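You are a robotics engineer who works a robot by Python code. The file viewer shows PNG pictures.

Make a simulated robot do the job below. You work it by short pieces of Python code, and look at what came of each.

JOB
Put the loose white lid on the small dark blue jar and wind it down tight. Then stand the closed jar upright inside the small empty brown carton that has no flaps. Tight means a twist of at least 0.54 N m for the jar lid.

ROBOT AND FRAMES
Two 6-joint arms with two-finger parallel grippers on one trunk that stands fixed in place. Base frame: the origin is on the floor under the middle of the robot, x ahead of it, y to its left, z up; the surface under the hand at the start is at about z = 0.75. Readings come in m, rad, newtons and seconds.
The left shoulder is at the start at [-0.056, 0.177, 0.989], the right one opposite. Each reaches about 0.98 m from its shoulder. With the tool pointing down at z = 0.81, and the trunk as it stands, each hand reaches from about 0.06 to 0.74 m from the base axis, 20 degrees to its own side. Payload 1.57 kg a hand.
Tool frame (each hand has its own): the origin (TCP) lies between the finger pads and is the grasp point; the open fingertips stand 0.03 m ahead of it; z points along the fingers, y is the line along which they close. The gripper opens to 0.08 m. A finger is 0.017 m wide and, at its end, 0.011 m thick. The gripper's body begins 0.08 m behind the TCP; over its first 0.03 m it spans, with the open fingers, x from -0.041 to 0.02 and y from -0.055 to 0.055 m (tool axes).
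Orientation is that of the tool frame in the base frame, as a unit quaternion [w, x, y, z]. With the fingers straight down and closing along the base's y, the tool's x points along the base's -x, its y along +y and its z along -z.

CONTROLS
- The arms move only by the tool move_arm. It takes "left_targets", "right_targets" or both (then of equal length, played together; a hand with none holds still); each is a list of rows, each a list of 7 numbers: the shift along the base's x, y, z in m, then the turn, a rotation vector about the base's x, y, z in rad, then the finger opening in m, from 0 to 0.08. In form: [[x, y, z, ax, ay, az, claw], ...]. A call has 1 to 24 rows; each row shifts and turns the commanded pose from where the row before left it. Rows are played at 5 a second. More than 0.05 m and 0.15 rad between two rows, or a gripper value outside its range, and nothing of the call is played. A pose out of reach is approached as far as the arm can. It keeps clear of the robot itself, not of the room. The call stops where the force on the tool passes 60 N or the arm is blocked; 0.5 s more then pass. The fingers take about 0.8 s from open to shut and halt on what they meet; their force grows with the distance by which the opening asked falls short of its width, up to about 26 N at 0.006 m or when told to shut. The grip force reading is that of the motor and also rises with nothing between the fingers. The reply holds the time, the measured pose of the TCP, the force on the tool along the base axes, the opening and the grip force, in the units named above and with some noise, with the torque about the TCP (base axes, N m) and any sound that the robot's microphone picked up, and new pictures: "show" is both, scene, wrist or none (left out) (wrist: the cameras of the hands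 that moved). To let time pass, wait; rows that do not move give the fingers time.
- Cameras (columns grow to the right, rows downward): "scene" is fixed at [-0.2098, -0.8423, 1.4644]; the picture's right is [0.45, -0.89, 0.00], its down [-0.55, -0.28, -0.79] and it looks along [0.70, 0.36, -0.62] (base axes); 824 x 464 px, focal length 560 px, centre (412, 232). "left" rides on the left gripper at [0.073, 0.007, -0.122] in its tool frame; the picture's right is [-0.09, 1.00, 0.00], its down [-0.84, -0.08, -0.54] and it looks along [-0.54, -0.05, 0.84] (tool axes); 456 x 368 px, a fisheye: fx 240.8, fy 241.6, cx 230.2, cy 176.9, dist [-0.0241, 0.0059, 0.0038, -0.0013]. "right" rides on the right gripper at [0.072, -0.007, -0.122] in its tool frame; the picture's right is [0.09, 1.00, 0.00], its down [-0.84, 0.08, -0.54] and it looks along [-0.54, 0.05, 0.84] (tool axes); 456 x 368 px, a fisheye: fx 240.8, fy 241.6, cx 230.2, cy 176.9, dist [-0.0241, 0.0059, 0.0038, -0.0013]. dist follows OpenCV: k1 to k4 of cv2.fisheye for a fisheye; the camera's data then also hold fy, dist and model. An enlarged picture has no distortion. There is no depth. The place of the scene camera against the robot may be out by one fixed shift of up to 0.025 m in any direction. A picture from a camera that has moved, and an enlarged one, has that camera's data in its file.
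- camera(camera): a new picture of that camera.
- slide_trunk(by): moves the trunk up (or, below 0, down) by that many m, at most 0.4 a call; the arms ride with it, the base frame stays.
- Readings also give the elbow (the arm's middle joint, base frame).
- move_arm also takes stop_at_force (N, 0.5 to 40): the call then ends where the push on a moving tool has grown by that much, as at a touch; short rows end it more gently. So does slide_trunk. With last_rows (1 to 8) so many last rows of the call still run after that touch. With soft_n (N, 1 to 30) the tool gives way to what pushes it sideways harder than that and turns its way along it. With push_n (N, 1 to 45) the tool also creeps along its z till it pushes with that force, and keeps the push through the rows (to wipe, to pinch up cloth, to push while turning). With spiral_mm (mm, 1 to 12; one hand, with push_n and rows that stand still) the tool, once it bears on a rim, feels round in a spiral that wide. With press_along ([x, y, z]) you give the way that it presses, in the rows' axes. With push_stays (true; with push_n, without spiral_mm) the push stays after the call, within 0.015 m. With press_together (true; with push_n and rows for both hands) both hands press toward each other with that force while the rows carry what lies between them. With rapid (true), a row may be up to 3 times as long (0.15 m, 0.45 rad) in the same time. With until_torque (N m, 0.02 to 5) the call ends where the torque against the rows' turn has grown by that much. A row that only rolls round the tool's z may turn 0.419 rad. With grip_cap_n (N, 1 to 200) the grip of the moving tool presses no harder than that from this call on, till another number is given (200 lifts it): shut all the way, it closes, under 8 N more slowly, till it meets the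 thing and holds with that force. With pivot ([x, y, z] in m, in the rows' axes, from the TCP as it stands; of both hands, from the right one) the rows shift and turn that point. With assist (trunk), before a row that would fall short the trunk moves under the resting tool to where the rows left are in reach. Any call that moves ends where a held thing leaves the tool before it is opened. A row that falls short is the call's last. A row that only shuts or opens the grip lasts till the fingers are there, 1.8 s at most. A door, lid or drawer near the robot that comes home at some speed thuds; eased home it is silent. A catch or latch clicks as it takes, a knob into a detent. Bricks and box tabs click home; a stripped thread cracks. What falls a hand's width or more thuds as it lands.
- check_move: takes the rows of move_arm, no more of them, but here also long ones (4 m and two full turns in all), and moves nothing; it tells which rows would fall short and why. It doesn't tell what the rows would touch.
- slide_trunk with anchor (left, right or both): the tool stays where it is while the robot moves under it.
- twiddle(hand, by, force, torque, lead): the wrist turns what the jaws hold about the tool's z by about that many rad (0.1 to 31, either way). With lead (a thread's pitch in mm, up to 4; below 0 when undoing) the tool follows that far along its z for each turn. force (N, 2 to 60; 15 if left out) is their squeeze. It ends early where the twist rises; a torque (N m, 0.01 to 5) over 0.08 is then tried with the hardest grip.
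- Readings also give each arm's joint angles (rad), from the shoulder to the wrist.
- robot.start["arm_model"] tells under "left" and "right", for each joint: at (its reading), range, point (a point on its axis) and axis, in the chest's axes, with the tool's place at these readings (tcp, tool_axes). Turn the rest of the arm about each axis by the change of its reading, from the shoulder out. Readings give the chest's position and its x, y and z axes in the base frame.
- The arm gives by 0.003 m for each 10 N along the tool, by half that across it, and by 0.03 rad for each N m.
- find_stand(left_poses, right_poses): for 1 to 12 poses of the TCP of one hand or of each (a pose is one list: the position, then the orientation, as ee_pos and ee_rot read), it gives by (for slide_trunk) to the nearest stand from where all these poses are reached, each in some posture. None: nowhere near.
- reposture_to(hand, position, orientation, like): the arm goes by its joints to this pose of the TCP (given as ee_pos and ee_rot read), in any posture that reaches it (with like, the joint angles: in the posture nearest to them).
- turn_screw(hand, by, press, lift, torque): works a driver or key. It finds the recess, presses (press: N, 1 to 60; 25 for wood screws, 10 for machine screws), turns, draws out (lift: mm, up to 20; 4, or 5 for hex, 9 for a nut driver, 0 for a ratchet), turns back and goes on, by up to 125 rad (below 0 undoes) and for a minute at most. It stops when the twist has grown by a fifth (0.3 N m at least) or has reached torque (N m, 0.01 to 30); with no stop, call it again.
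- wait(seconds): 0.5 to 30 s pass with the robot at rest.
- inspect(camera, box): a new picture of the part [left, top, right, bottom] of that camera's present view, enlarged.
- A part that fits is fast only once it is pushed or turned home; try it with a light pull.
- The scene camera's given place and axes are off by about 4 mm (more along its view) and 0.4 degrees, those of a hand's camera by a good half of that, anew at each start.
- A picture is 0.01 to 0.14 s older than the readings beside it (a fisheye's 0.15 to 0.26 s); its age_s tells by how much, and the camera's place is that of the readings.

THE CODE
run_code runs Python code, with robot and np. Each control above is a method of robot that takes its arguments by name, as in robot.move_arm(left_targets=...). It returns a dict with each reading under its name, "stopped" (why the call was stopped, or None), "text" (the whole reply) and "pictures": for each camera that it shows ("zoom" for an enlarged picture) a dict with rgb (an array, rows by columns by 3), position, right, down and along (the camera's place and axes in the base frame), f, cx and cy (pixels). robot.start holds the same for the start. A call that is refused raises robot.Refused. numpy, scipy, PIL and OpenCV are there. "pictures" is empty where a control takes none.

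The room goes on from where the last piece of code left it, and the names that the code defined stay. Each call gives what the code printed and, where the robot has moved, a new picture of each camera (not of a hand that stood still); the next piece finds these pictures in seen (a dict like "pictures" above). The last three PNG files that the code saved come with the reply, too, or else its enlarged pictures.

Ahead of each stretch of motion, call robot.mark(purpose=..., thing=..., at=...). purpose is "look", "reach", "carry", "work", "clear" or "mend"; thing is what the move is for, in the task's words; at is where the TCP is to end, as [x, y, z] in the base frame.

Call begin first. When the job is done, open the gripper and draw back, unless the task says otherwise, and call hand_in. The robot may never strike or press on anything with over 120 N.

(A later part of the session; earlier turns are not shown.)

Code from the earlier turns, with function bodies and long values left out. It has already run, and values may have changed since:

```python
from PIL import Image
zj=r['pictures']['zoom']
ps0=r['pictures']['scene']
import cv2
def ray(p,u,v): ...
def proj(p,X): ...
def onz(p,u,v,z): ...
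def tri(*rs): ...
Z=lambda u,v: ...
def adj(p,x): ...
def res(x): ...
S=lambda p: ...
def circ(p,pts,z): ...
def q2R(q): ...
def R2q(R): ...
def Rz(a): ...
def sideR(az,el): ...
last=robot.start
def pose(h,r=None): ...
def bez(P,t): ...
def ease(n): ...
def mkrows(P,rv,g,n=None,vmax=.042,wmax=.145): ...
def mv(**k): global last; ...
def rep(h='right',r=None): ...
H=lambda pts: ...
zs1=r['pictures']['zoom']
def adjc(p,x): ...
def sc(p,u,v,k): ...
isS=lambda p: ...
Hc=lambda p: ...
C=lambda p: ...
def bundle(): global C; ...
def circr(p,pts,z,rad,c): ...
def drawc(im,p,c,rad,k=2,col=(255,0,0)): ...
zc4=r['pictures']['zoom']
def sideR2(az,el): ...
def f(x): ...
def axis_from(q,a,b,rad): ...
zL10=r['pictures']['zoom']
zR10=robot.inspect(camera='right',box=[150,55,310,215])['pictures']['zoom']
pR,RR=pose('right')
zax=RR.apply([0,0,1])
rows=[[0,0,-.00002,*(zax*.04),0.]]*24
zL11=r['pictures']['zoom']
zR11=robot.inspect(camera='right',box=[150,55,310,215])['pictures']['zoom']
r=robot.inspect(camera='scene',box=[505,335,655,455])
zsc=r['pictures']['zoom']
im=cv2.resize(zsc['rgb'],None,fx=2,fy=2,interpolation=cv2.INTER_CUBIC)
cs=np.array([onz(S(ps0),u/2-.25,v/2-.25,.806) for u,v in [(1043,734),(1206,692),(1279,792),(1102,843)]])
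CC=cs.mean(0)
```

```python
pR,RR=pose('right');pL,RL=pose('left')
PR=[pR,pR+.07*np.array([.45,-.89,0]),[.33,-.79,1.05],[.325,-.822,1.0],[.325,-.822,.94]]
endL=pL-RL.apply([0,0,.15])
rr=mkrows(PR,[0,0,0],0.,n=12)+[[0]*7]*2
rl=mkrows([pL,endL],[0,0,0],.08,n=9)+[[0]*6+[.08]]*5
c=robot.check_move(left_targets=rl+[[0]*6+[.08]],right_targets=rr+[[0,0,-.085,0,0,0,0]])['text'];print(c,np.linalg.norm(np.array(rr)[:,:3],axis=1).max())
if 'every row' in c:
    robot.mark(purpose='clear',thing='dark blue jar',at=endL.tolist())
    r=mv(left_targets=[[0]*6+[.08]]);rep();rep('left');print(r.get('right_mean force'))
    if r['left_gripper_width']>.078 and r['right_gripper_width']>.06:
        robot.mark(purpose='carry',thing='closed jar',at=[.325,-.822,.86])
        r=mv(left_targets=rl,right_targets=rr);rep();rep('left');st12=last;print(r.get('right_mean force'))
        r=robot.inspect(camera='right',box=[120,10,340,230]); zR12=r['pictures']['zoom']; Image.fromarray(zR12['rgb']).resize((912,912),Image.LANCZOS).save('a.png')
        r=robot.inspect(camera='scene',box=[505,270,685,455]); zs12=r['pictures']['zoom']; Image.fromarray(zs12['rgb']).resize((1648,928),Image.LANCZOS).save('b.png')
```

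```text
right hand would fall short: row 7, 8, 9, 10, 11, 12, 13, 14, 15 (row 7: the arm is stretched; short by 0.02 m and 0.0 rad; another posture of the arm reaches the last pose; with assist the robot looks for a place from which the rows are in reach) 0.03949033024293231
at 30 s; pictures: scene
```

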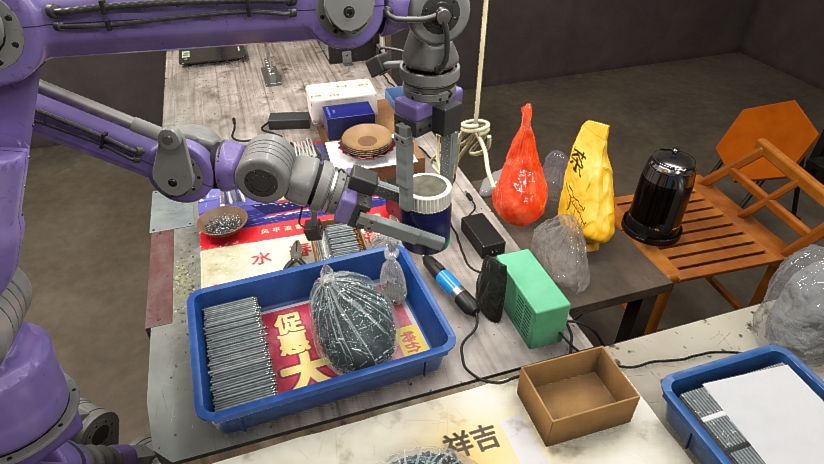

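```python
u=np.array([-.695,.719,0])
for s_ in (0,.012,.018):
    T=np.array([.325,-.822,0])+u*s_
    for z in (.86,.93,.95,.97,1.0):
        a=np.array([.35,-.68,max(z,.96)]);b=T+[0,0,z]
        print(s_,z,robot.check_move(right_targets=[[*(a-pR),0,0,0,0],[*(b-a),0,0,0,0]],left_targets=[[*(endL-pL),0,0,0,.08],[0]*6+[.08]])['text'][:140])
```

```text
0 0.86 every row is in reach
0 0.93 right hand would fall short: row 2 (row 2: the arm is stretched; short by 0.016 m and 0.0 rad; the last pose is in reach with the trunk move
0 0.95 right hand would fall short: row 2 (row 2: the arm is stretched; short by 0.024 m and 0.0 rad; the last pose is in reach with the trunk move
0 0.97 right hand would fall short: row 2 (row 2: the arm is stretched; short by 0.031 m and 0.0 rad; the last pose is in reach with the trunk move
0 1.0 right hand would fall short: row 2 (row 2: the arm is stretched; short by 0.047 m and 0.0 rad; the last pose is in reach with the trunk move
0.012 0.86 every row is in reach
0.012 0.93 every row is in reach
0.012 0.95 right hand would fall short: row 2 (row 2: the arm is stretched; short by 0.006 m and 0.0 rad; the last pose is in reach with the trunk move
0.012 0.97 right hand would fall short: row 2 (row 2: the arm is stretched; short by 0.016 m and 0.0 rad; the last pose is in reach with the trunk move
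0.012 1.0 right hand would fall short: row 2 (row 2: the arm is stretched; short by 0.033 m and 0.0 rad; the last pose is in reach with the trunk move
0.018 0.86 every row is in reach
0.018 0.93 every row is in reach
0.018 0.95 every row is in reach
0.018 0.97 right hand would fall short: row 2 (row 2: the arm is stretched; short by 0.009 m and 0.0 rad; the last pose is in reach with the trunk move
0.018 1.0 right hand would fall short: row 2 (row 2: the arm is stretched; short by 0.024 m and 0.0 rad; the last pose is in reach with the trunk move
at 30 s; pictures: scene
```

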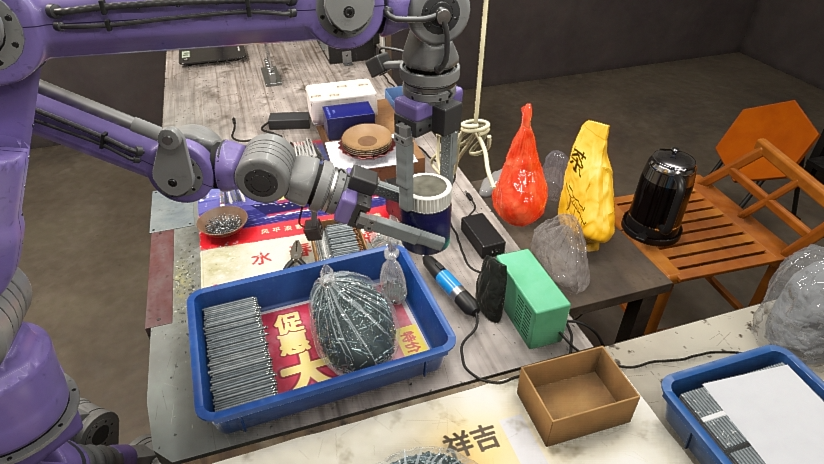

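```python
T=np.array([.325,-.822,0])+u*.017
PR=[pR,pR+.07*np.array([.42,-.9,-.15]),[.325,-.745,1.01],T+[0,.004,.965],T+[0,0,.932]]
rr=mkrows(PR,[0,0,0],0.,n=12)+[[0]*7]*2
rl=mkrows([pL,endL],[0,0,0],.08,n=9)+[[0]*6+[.08]]*5
XR=pR+np.cumsum(np.array(rr)[:,:3],0);XL=pL+np.cumsum(np.array(rl)[:,:3],0)
rel=RL.inv().apply(XR-[0,0,.073]-XL);print(np.c_[XR,rel][:12])
ok=np.all(np.abs(rel[rel[:,2]<.07,1])<.004)
c=robot.check_move(left_targets=rl+[[0]*6+[.08]],right_targets=rr+[[0,0,-.078,0,0,0,0]])['text'];print(c,ok)
if 'every row' in c and ok:
    robot.mark(purpose='clear',thing='dark blue jar',at=endL.tolist())
    r=mv(left_targets=[[0]*6+[.08]]);rep();rep('left');print(r.get('right_mean force'))
    if r['left_gripper_width']>.078 and r['right_gripper_width']>.06:
        robot.mark(purpose='carry',thing='closed jar',at=[float(T[0]),float(T[1]),.86])
        r=mv(left_targets=rl,right_targets=rr);rep();rep('left');st12=last;print(r.get('right_mean force'))
        r=robot.inspect(camera='right',box=[120,10,340,230]); zR12=r['pictures']['zoom']; Image.fromarray(zR12['rgb']).resize((912,912),Image.LANCZOS).save('a.png')
        r=robot.inspect(camera='scene',box=[505,270,685,455]); zs12=r['pictures']['zoom']; Image.fromarray(zs12['rgb']).resize((1648,928),Image.LANCZOS).save('b.png')
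```

```text
[[ 0.3506 -0.5773  1.0578  0.0002 -0.0015  0.0214]
 [ 0.3549 -0.5968  1.0535 -0.0033 -0.0068  0.0555]
 [ 0.3554 -0.6283  1.0449 -0.0063 -0.0211  0.1064]
 [ 0.351  -0.6615  1.0338 -0.0067 -0.0405  0.1575]
 [ 0.3439 -0.6943  1.0209 -0.0048 -0.0621  0.208 ]
 [ 0.3358 -0.7253  1.0066 -0.0007 -0.0837  0.257 ]
 [ 0.3279 -0.7529  0.9914  0.0053 -0.1035  0.3037]
 [ 0.3213 -0.776   0.9758  0.0129 -0.1201  0.3405]
 [ 0.3166 -0.7936  0.9603  0.022  -0.1325  0.3649]
 [ 0.3139 -0.8051  0.9454  0.0323 -0.1401  0.3789]
 [ 0.3132 -0.8091  0.9358  0.0399 -0.1426  0.3856]
 [ 0.3132 -0.8098  0.932   0.0431 -0.1429  0.3877]]
every row is in reach False
at 30 s; pictures: scene
```

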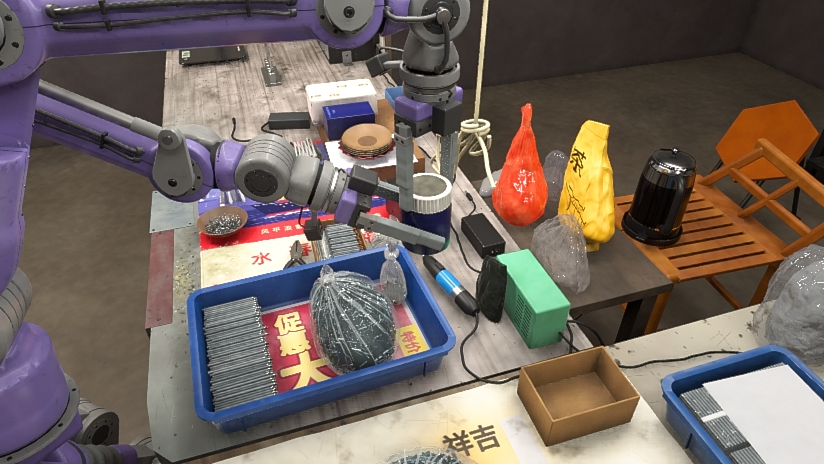

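```python
rr=[[0]*7]+mkrows(PR,[0,0,0],0.,n=12)+[[0]*7]*2
rl=mkrows([pL,endL],[0,0,0],.08,n=8)+[[0]*6+[.08]]*7
XR=pR+np.cumsum(np.array(rr)[:,:3],0);XL=pL+np.cumsum(np.array(rl)[:,:3],0)
rel=RL.inv().apply(XR-[0,0,.073]-XL);print(rel[:4])
ok=np.all(np.abs(rel[rel[:,2]<.07,1])<.004)
c=robot.check_move(left_targets=rl+[[0]*6+[.08]],right_targets=rr+[[0,0,-.078,0,0,0,0]])['text'];print(c,ok)
if 'every row' in c and ok:
    robot.mark(purpose='clear',thing='dark blue jar',at=endL.tolist())
    r=mv(left_targets=[[0]*6+[.08]]);rep();rep('left');print(r.get('right_mean force'))
    if r['left_gripper_width']>.078 and r['right_gripper_width']>.06:
        robot.mark(purpose='carry',thing='closed jar',at=[float(T[0]),float(T[1]),.86])
        r=mv(left_targets=rl,right_targets=rr);rep();rep('left');st12=last;print(r.get('right_mean force'))
        r=robot.inspect(camera='right',box=[120,10,340,230]); zR12=r['pictures']['zoom']; Image.fromarray(zR12['rgb']).resize((912,912),Image.LANCZOS).save('a.png')
        r=robot.inspect(camera='scene',box=[505,270,685,455]); zs12=r['pictures']['zoom']; Image.fromarray(zs12['rgb']).resize((1648,928),Image.LANCZOS).save('b.png')
```

```text
[[ 0.0021 -0.0007  0.0147]
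 [ 0.0002 -0.0015  0.0397]
 [-0.0033 -0.0068  0.0844]
 [-0.0063 -0.0211  0.139 ]]
every row is in reach True
t 30.2 stopped None ee_pos=[0.3478, -0.5702, 1.0588] ee_rot=[-0.003, 0.81, 0.586, -0.002] ft_force=[0.7, 0.1, -1.7] ft_torque=[0.02, 0.02, -0.03] gripper_width=0.066 grasp_force=25.6 joint angles=[0.831, 0.349, 0.0, 1.496, 0.105, 1.478, 1.052]
t 30.2 stopped None ee_pos=[0.3454, -0.5644, 0.9909] ee_rot=[0.472, 0.429, 0.715, -0.286] ft_force=[0.5, 0.5, -0.4] ft_torque=[0.01, 0.01, 0.0] gripper_width=0.0799 grasp_force=0.1 joint angles=[-1.093, 0.766, 0.0, 1.946, -0.157, 0.335, 0.035]
[0.33, 0.43, -2.2]
t 33.2 stopped None ee_pos=[0.3137, -0.8095, 0.9326] ee_rot=[-0.003, 0.81, 0.586, -0.001] ft_force=[0.4, -0.9, -0.8] ft_torque=[0.01, 0.0, 0.01] gripper_width=0.066 grasp_force=25.8 joint angles=[1.073, 1.147, 0.0, 1.333, 0.122, 1.506, 0.812]
t 33.2 stopped None ee_pos=[0.2812, -0.4433, 1.0506] ee_rot=[0.472, 0.429, 0.715, -0.286] ft_force=[0.5, 0.5, 0.4] ft_torque=[0.01, 0.0, -0.01] gripper_width=0.0799 grasp_force=0.1 joint angles=[-1.11, 0.328, 0.0, 2.047, -0.204, 0.337, 0.086]
[0.14, 0.08, -1.52]
at 33 s; pictures: scene, right, left, a.png, b.png
```

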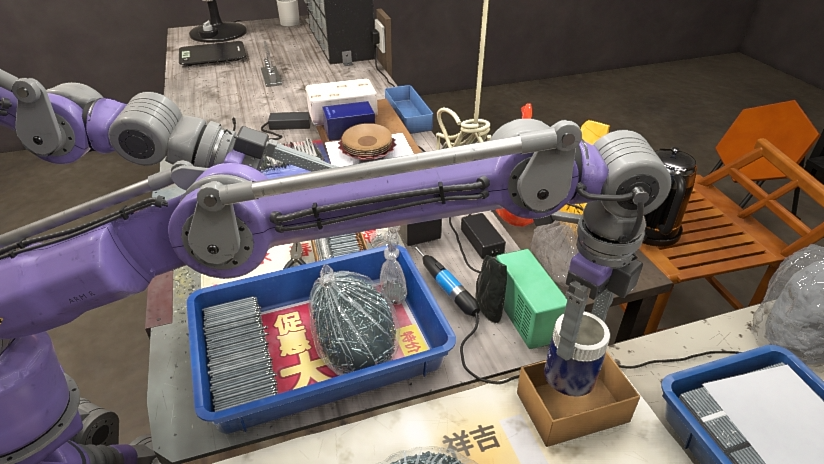

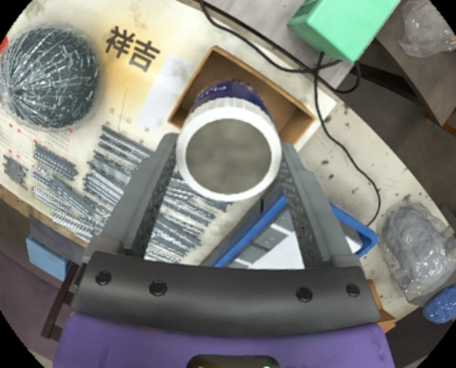

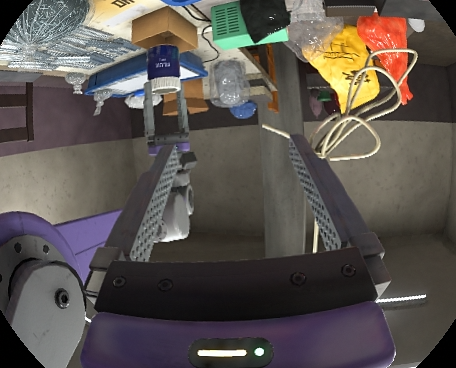

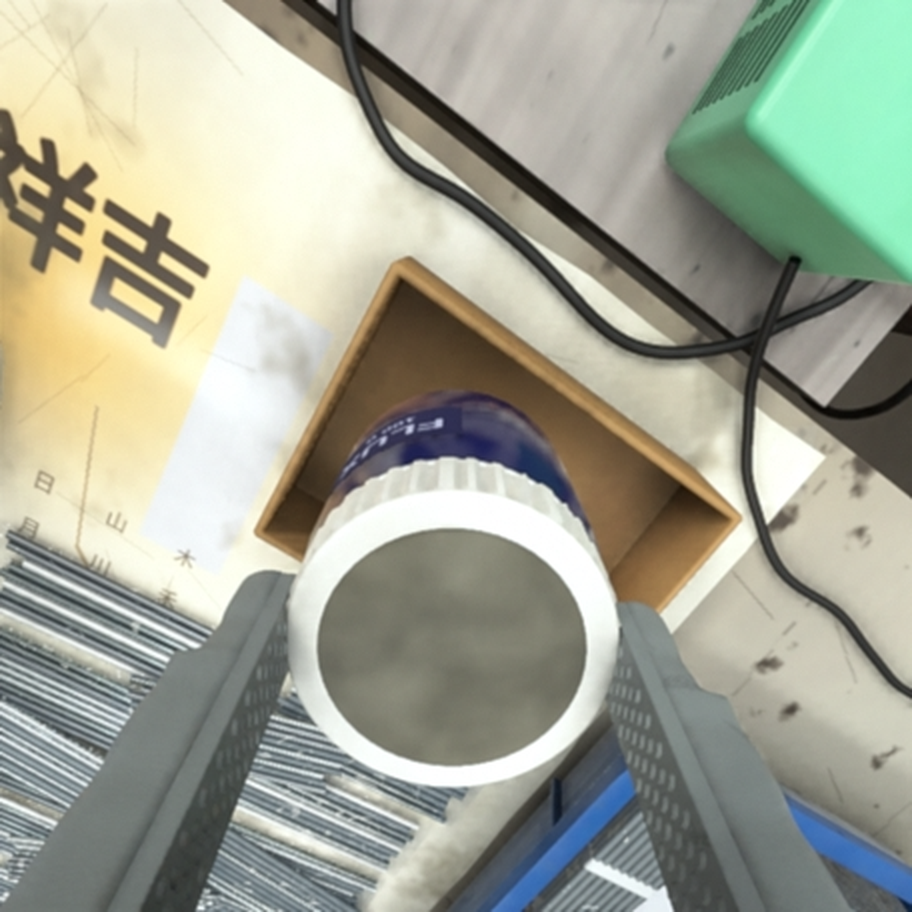

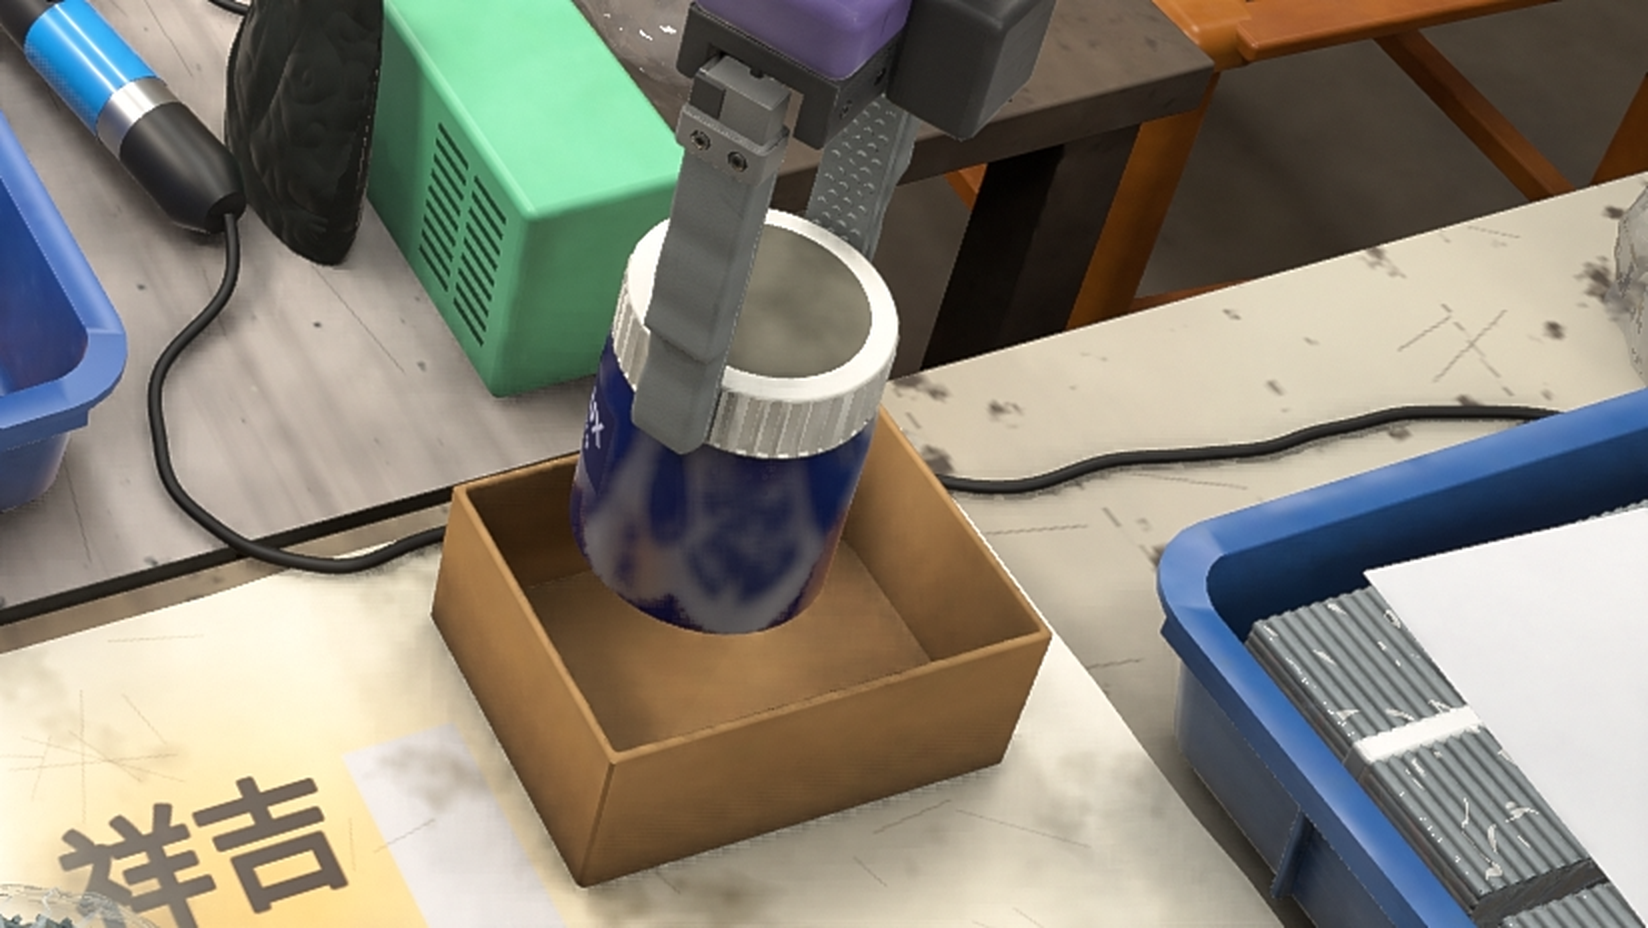

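```python
pR,RR=pose('right');q=Hc(zR12)
A,B,Cc=[onz(q,*uv,.809) for uv in H([(401,276),(730,519),(265,531)])]
jb=pR+RR.apply([-.0008,.0005,.108])
e1=(B-A)/np.linalg.norm(B-A);e2=(Cc-A)/np.linalg.norm(Cc-A)
a1=(jb-A)@e1;a2=(jb-A)@e2;wd=np.linalg.norm(Cc-A)
print(A,B,Cc,'end gap',a1-.0355,'side gaps',a2-.0355,wd-a2-.0355)
if min(a1-.0355,a2-.0355,wd-a2-.0355)>.004:
    d=e2*(wd/2-a2)*.5
    rows=mkrows([pR,pR+d+[0,0,-.02],pR+d+e1*.004+[0,0,-.06]],[0,0,0],0.,n=6)
    r=mv(right_targets=rows);rep()
    if r['stopped'] is None and r['right_ft_force'][2]<1:
        r=mv(right_targets=[[0,0,-.003,0,0,0,0.]]*8,stop_at_force=3.5);rep();print(r['text'])
    r=robot.inspect(camera='right',box=[120,10,340,230]); Image.fromarray(r['pictures']['zoom']['rgb']).resize((912,912),Image.LANCZOS).save('a.png')
    r=robot.inspect(camera='scene',box=[505,270,685,455]); Image.fromarray(r['pictures']['zoom']['rgb']).save('b.png')
```

```text
[ 0.3137 -0.7471  0.809 ] [ 0.4004 -0.8384  0.809 ] [ 0.25   -0.8073  0.809 ] end gap 0.00991201341160932 side gaps 0.007997335809843797 0.008722598282384045
t 34.8 stopped None ee_pos=[0.3178, -0.8126, 0.8728] ee_rot=[-0.002, 0.81, 0.586, -0.002] ft_force=[0.6, 0.8, -2.1] ft_torque=[-0.01, 0.01, 0.01] gripper_width=0.066 grasp_force=25.6 joint angles=[1.063, 1.141, 0.0, 1.527, 0.122, 1.504, 0.824]
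t 36.4 stopped stopped in row 6 (right hand): the force on the tool changed by as much as was asked; the commanded pose now lies on the row's line, as far along as the tool got ee_pos=[0.3174, -0.8124, 0.8617] ee_rot=[-0.003, 0.81, 0.586, -0.001] ft_force=[0.5, -0.5, -1.6] ft_torque=[0.01, 0.02, 0.01] gripper_width=0.066 grasp_force=25.2 joint angles=[1.059, 1.145, 0.0, 1.557, 0.122, 1.504, 0.826]
t: 36.4
left_ee_pos: [0.2812, -0.4431, 1.0507]
left_ee_rot: [0.472, 0.429, 0.715, -0.286]
left_ft_force: [0.0, -0.5, 0.0]
left_ft_torque: [-0.03, -0.01, -0.01]
left_gripper_width: 0.0799
left_grasp_force: 0.1
left_joint angles: [-1.11, 0.328, 0.0, 2.047, -0.204, 0.337, 0.086]
left_elbow: [0.0414, 0.0781, 1.3036]
right_ee_pos: [0.3174, -0.8124, 0.8617]
right_ee_rot: [-0.003, 0.81, 0.586, -0.001]
right_ft_force: [0.5, -0.5, -1.6]
right_ft_torque: [0.01, 0.02, 0.01]
right_gripper_width: 0.066
right_grasp_force: 25.2
right_joint angles: [1.059, 1.145, 0.0, 1.557, 0.122, 1.504, 0.826]
right_elbow: [0.1153, -0.4494, 1.105]
right joints allow a turn about the tool's z of: [2.094, -3.84]
trunk travel left (down, up): [-0.272, 0.056]
chest position: [-0.0856, -0.0008, 0.9923]
chest axes: [[0.9895, 0.0, -0.1448], [0.0, 1.0, -0.0001], [0.1448, 0.0001, 0.9895]]
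stopped in row 6 (right hand): the force on the tool changed by as much as was asked; the commanded pose now lies on the row's line, as far along as the tool got
at 36 s; pictures: scene, right, a.png, b.png
```

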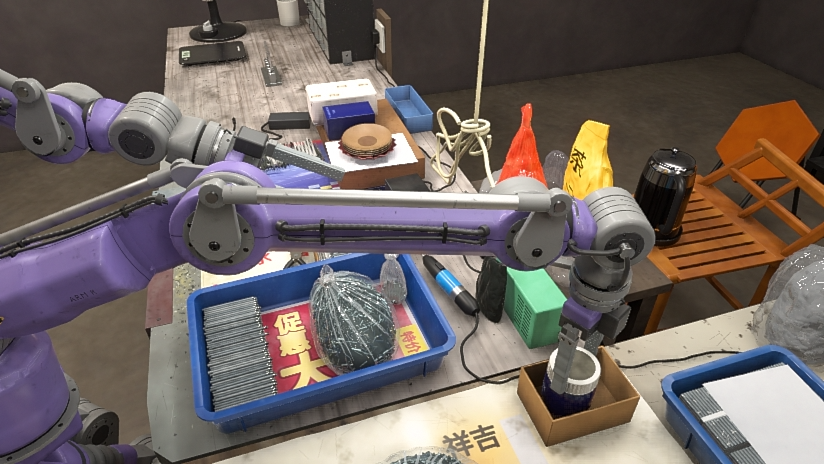

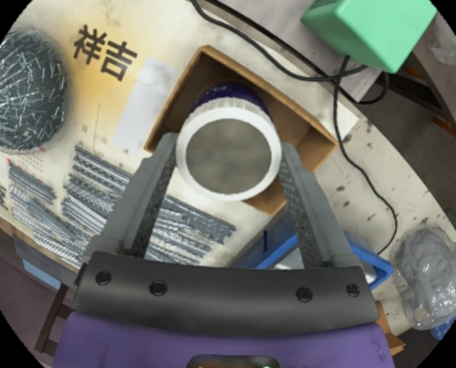

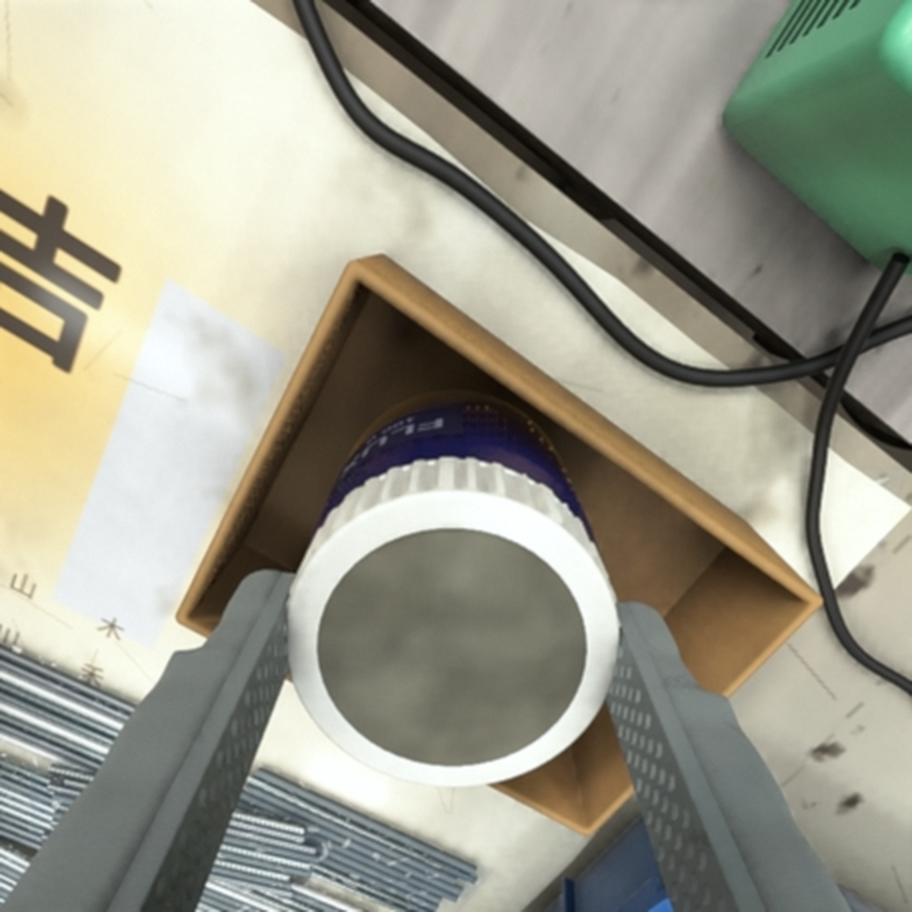

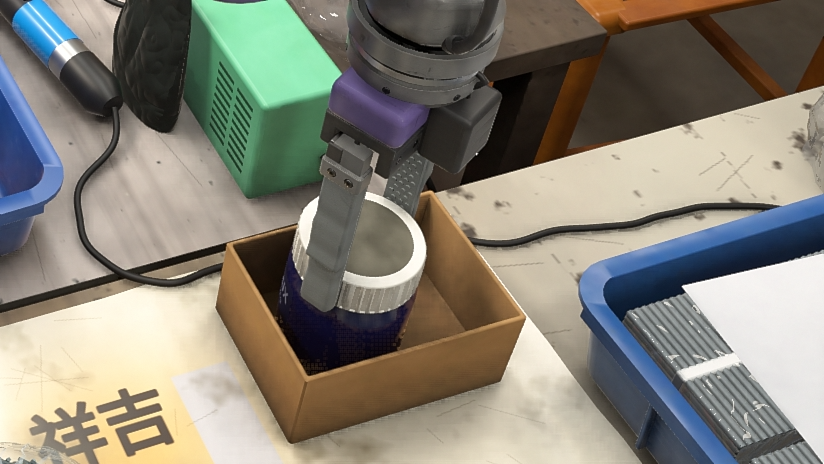

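```python
pR,RR=pose('right')
E=np.array([.275,-.735,.975])
rows=mkrows([pR,pR+[0,0,.05],pR+[0,0,.075],E],[0,0,0],.08,n=8)
print(np.cumsum(np.array(rows)[:,:3],0))
c=robot.check_move(right_targets=rows)['text'];print(c)
if 'every row' in c:
    robot.mark(purpose='clear',thing='closed jar',at=E.tolist())
    r=mv(right_targets=[[0,0,-.0008,0,0,0,0.],[0]*6+[.08]]);rep()
    if r['right_gripper_width']>.078:
        r=mv(right_targets=rows);print(r['text'])
    r=robot.inspect(camera='scene',box=[505,310,665,455]); Image.fromarray(r['pictures']['zoom']['rgb']).save('a.png')
    r=robot.inspect(camera='left',box=[120,0,215,85]); Image.fromarray(r['pictures']['zoom']['rgb'][::-1,::-1]).save('b.png')
    pe=robot.camera(camera='scene')['pictures']['scene']
    Image.fromarray(np.vstack([ps0['rgb'],pe['rgb'],np.clip(np.abs(pe['rgb'].astype(int)-ps0['rgb'])*3,0,255).astype(np.uint8)])).save('c.png')
```

```text
[[-0.      0.      0.0069]
 [-0.0002  0.0003  0.0225]
 [-0.0015  0.0028  0.0428]
 [-0.0053  0.0097  0.061 ]
 [-0.0127  0.0232  0.0782]
 [-0.0249  0.0455  0.0956]
 [-0.0367  0.0669  0.108 ]
 [-0.0424  0.0774  0.1133]]
every row is in reach
t 37.2 stopped None ee_pos=[0.3169, -0.8127, 0.8619] ee_rot=[-0.002, 0.81, 0.587, -0.002] ft_force=[0.5, 0.5, -0.6] ft_torque=[0.01, 0.02, -0.01] gripper_width=0.0798 grasp_force=0.0 joint angles=[1.059, 1.145, 0.0, 1.562, 0.122, 1.503, 0.826]
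t: 39.1
left_ee_pos: [0.2811, -0.4431, 1.0507]
left_ee_rot: [0.472, 0.429, 0.715, -0.286]
left_ft_force: [0.4, 0.0, -0.3]
left_ft_torque: [-0.02, 0.04, 0.03]
left_gripper_width: 0.0799
left_grasp_force: 0.0
left_joint angles: [-1.11, 0.328, 0.0, 2.047, -0.204, 0.337, 0.086]
left_elbow: [0.0414, 0.0781, 1.3036]
right_ee_pos: [0.2747, -0.7341, 0.9743]
right_ee_rot: [-0.001, 0.81, 0.587, -0.002]
right_ft_force: [0.3, -0.3, -0.2]
right_ft_torque: [0.01, 0.01, 0.0]
right_gripper_width: 0.0798
right_grasp_force: 0.0
right_joint angles: [1.08, 0.679, 0.0, 1.621, 0.124, 1.504, 0.805]
right_elbow: [0.0825, -0.3678, 1.2388]
right joints allow a turn about the tool's z of: [2.094, -3.665]
trunk travel left (down, up): [-0.272, 0.056]
chest position: [-0.0856, -0.0009, 0.9923]
chest axes: [[0.9895, 0.0, -0.1448], [0.0, 1.0, 0.0], [0.1448, 0.0, 0.9895]]
at 39 s; pictures: scene, right, a.png, b.png, c.png
```

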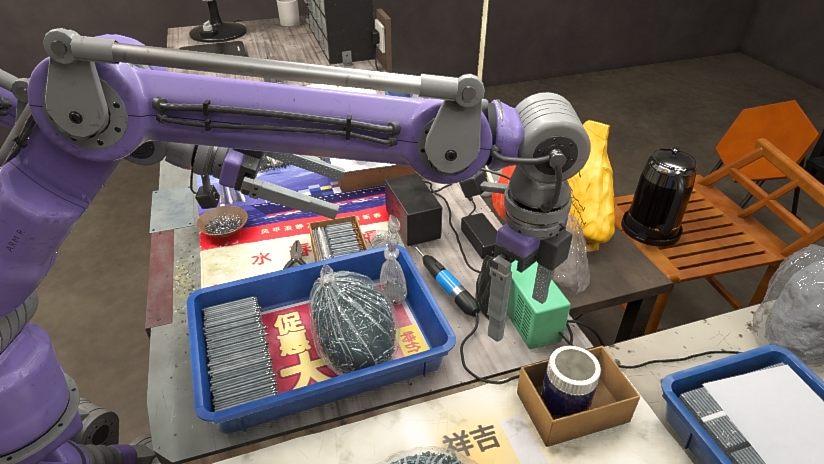

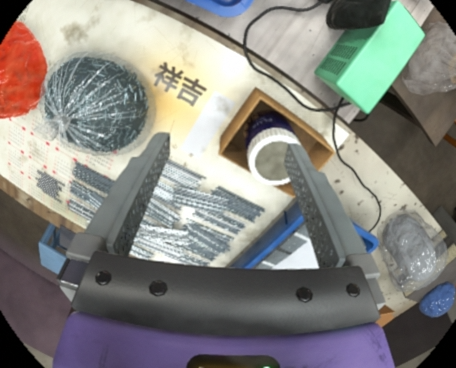

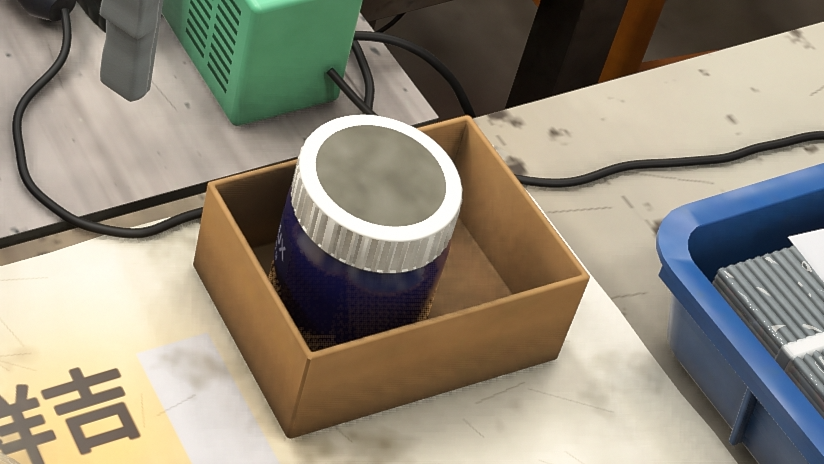

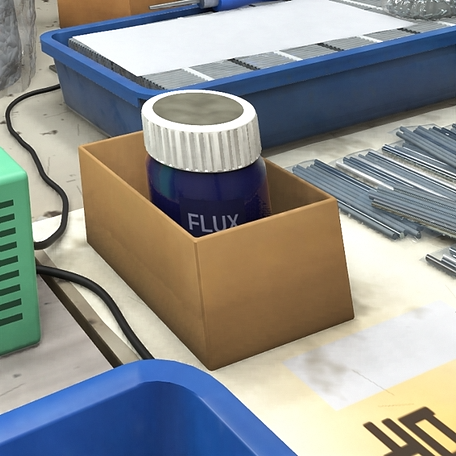

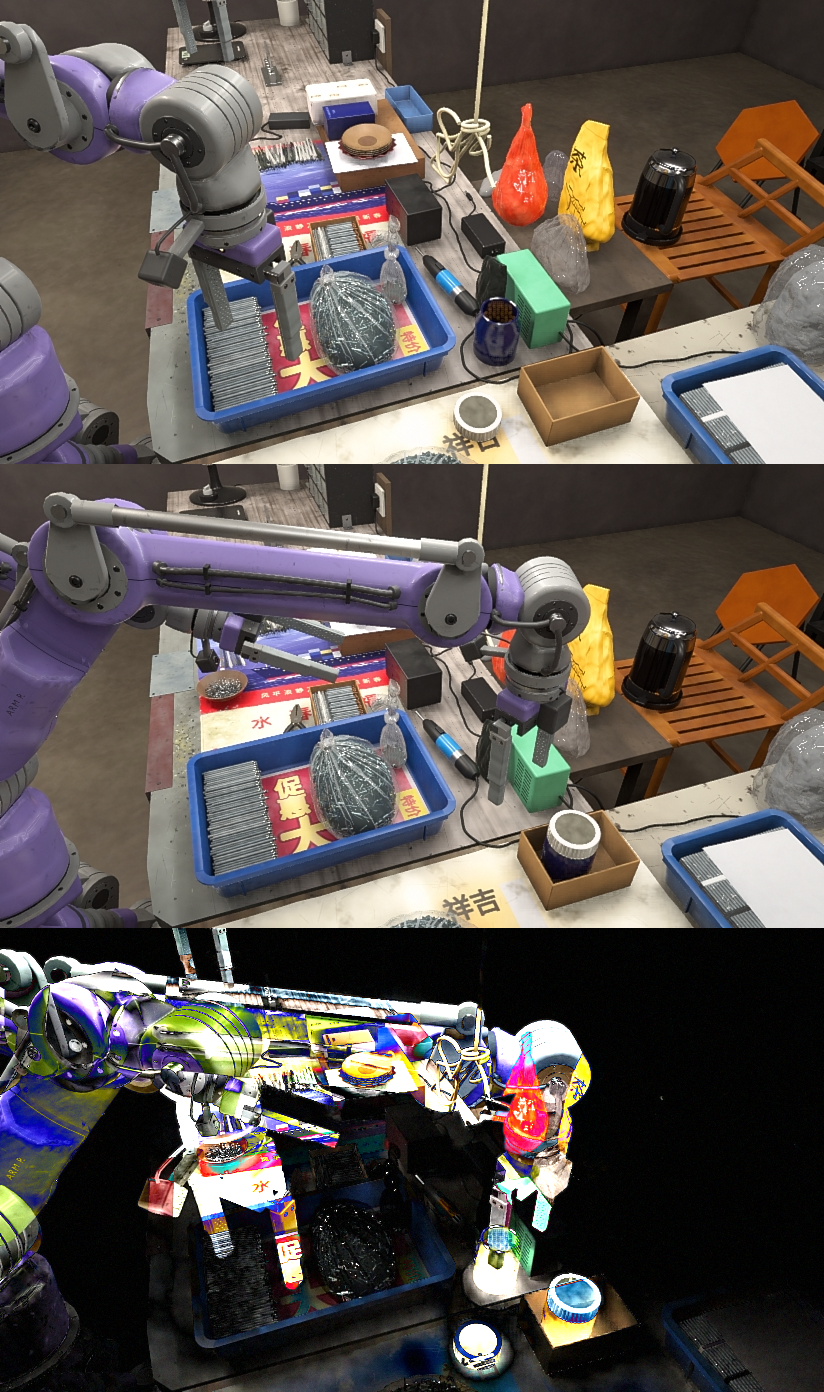

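Request:
hand_in()

```text
Handed in.
```

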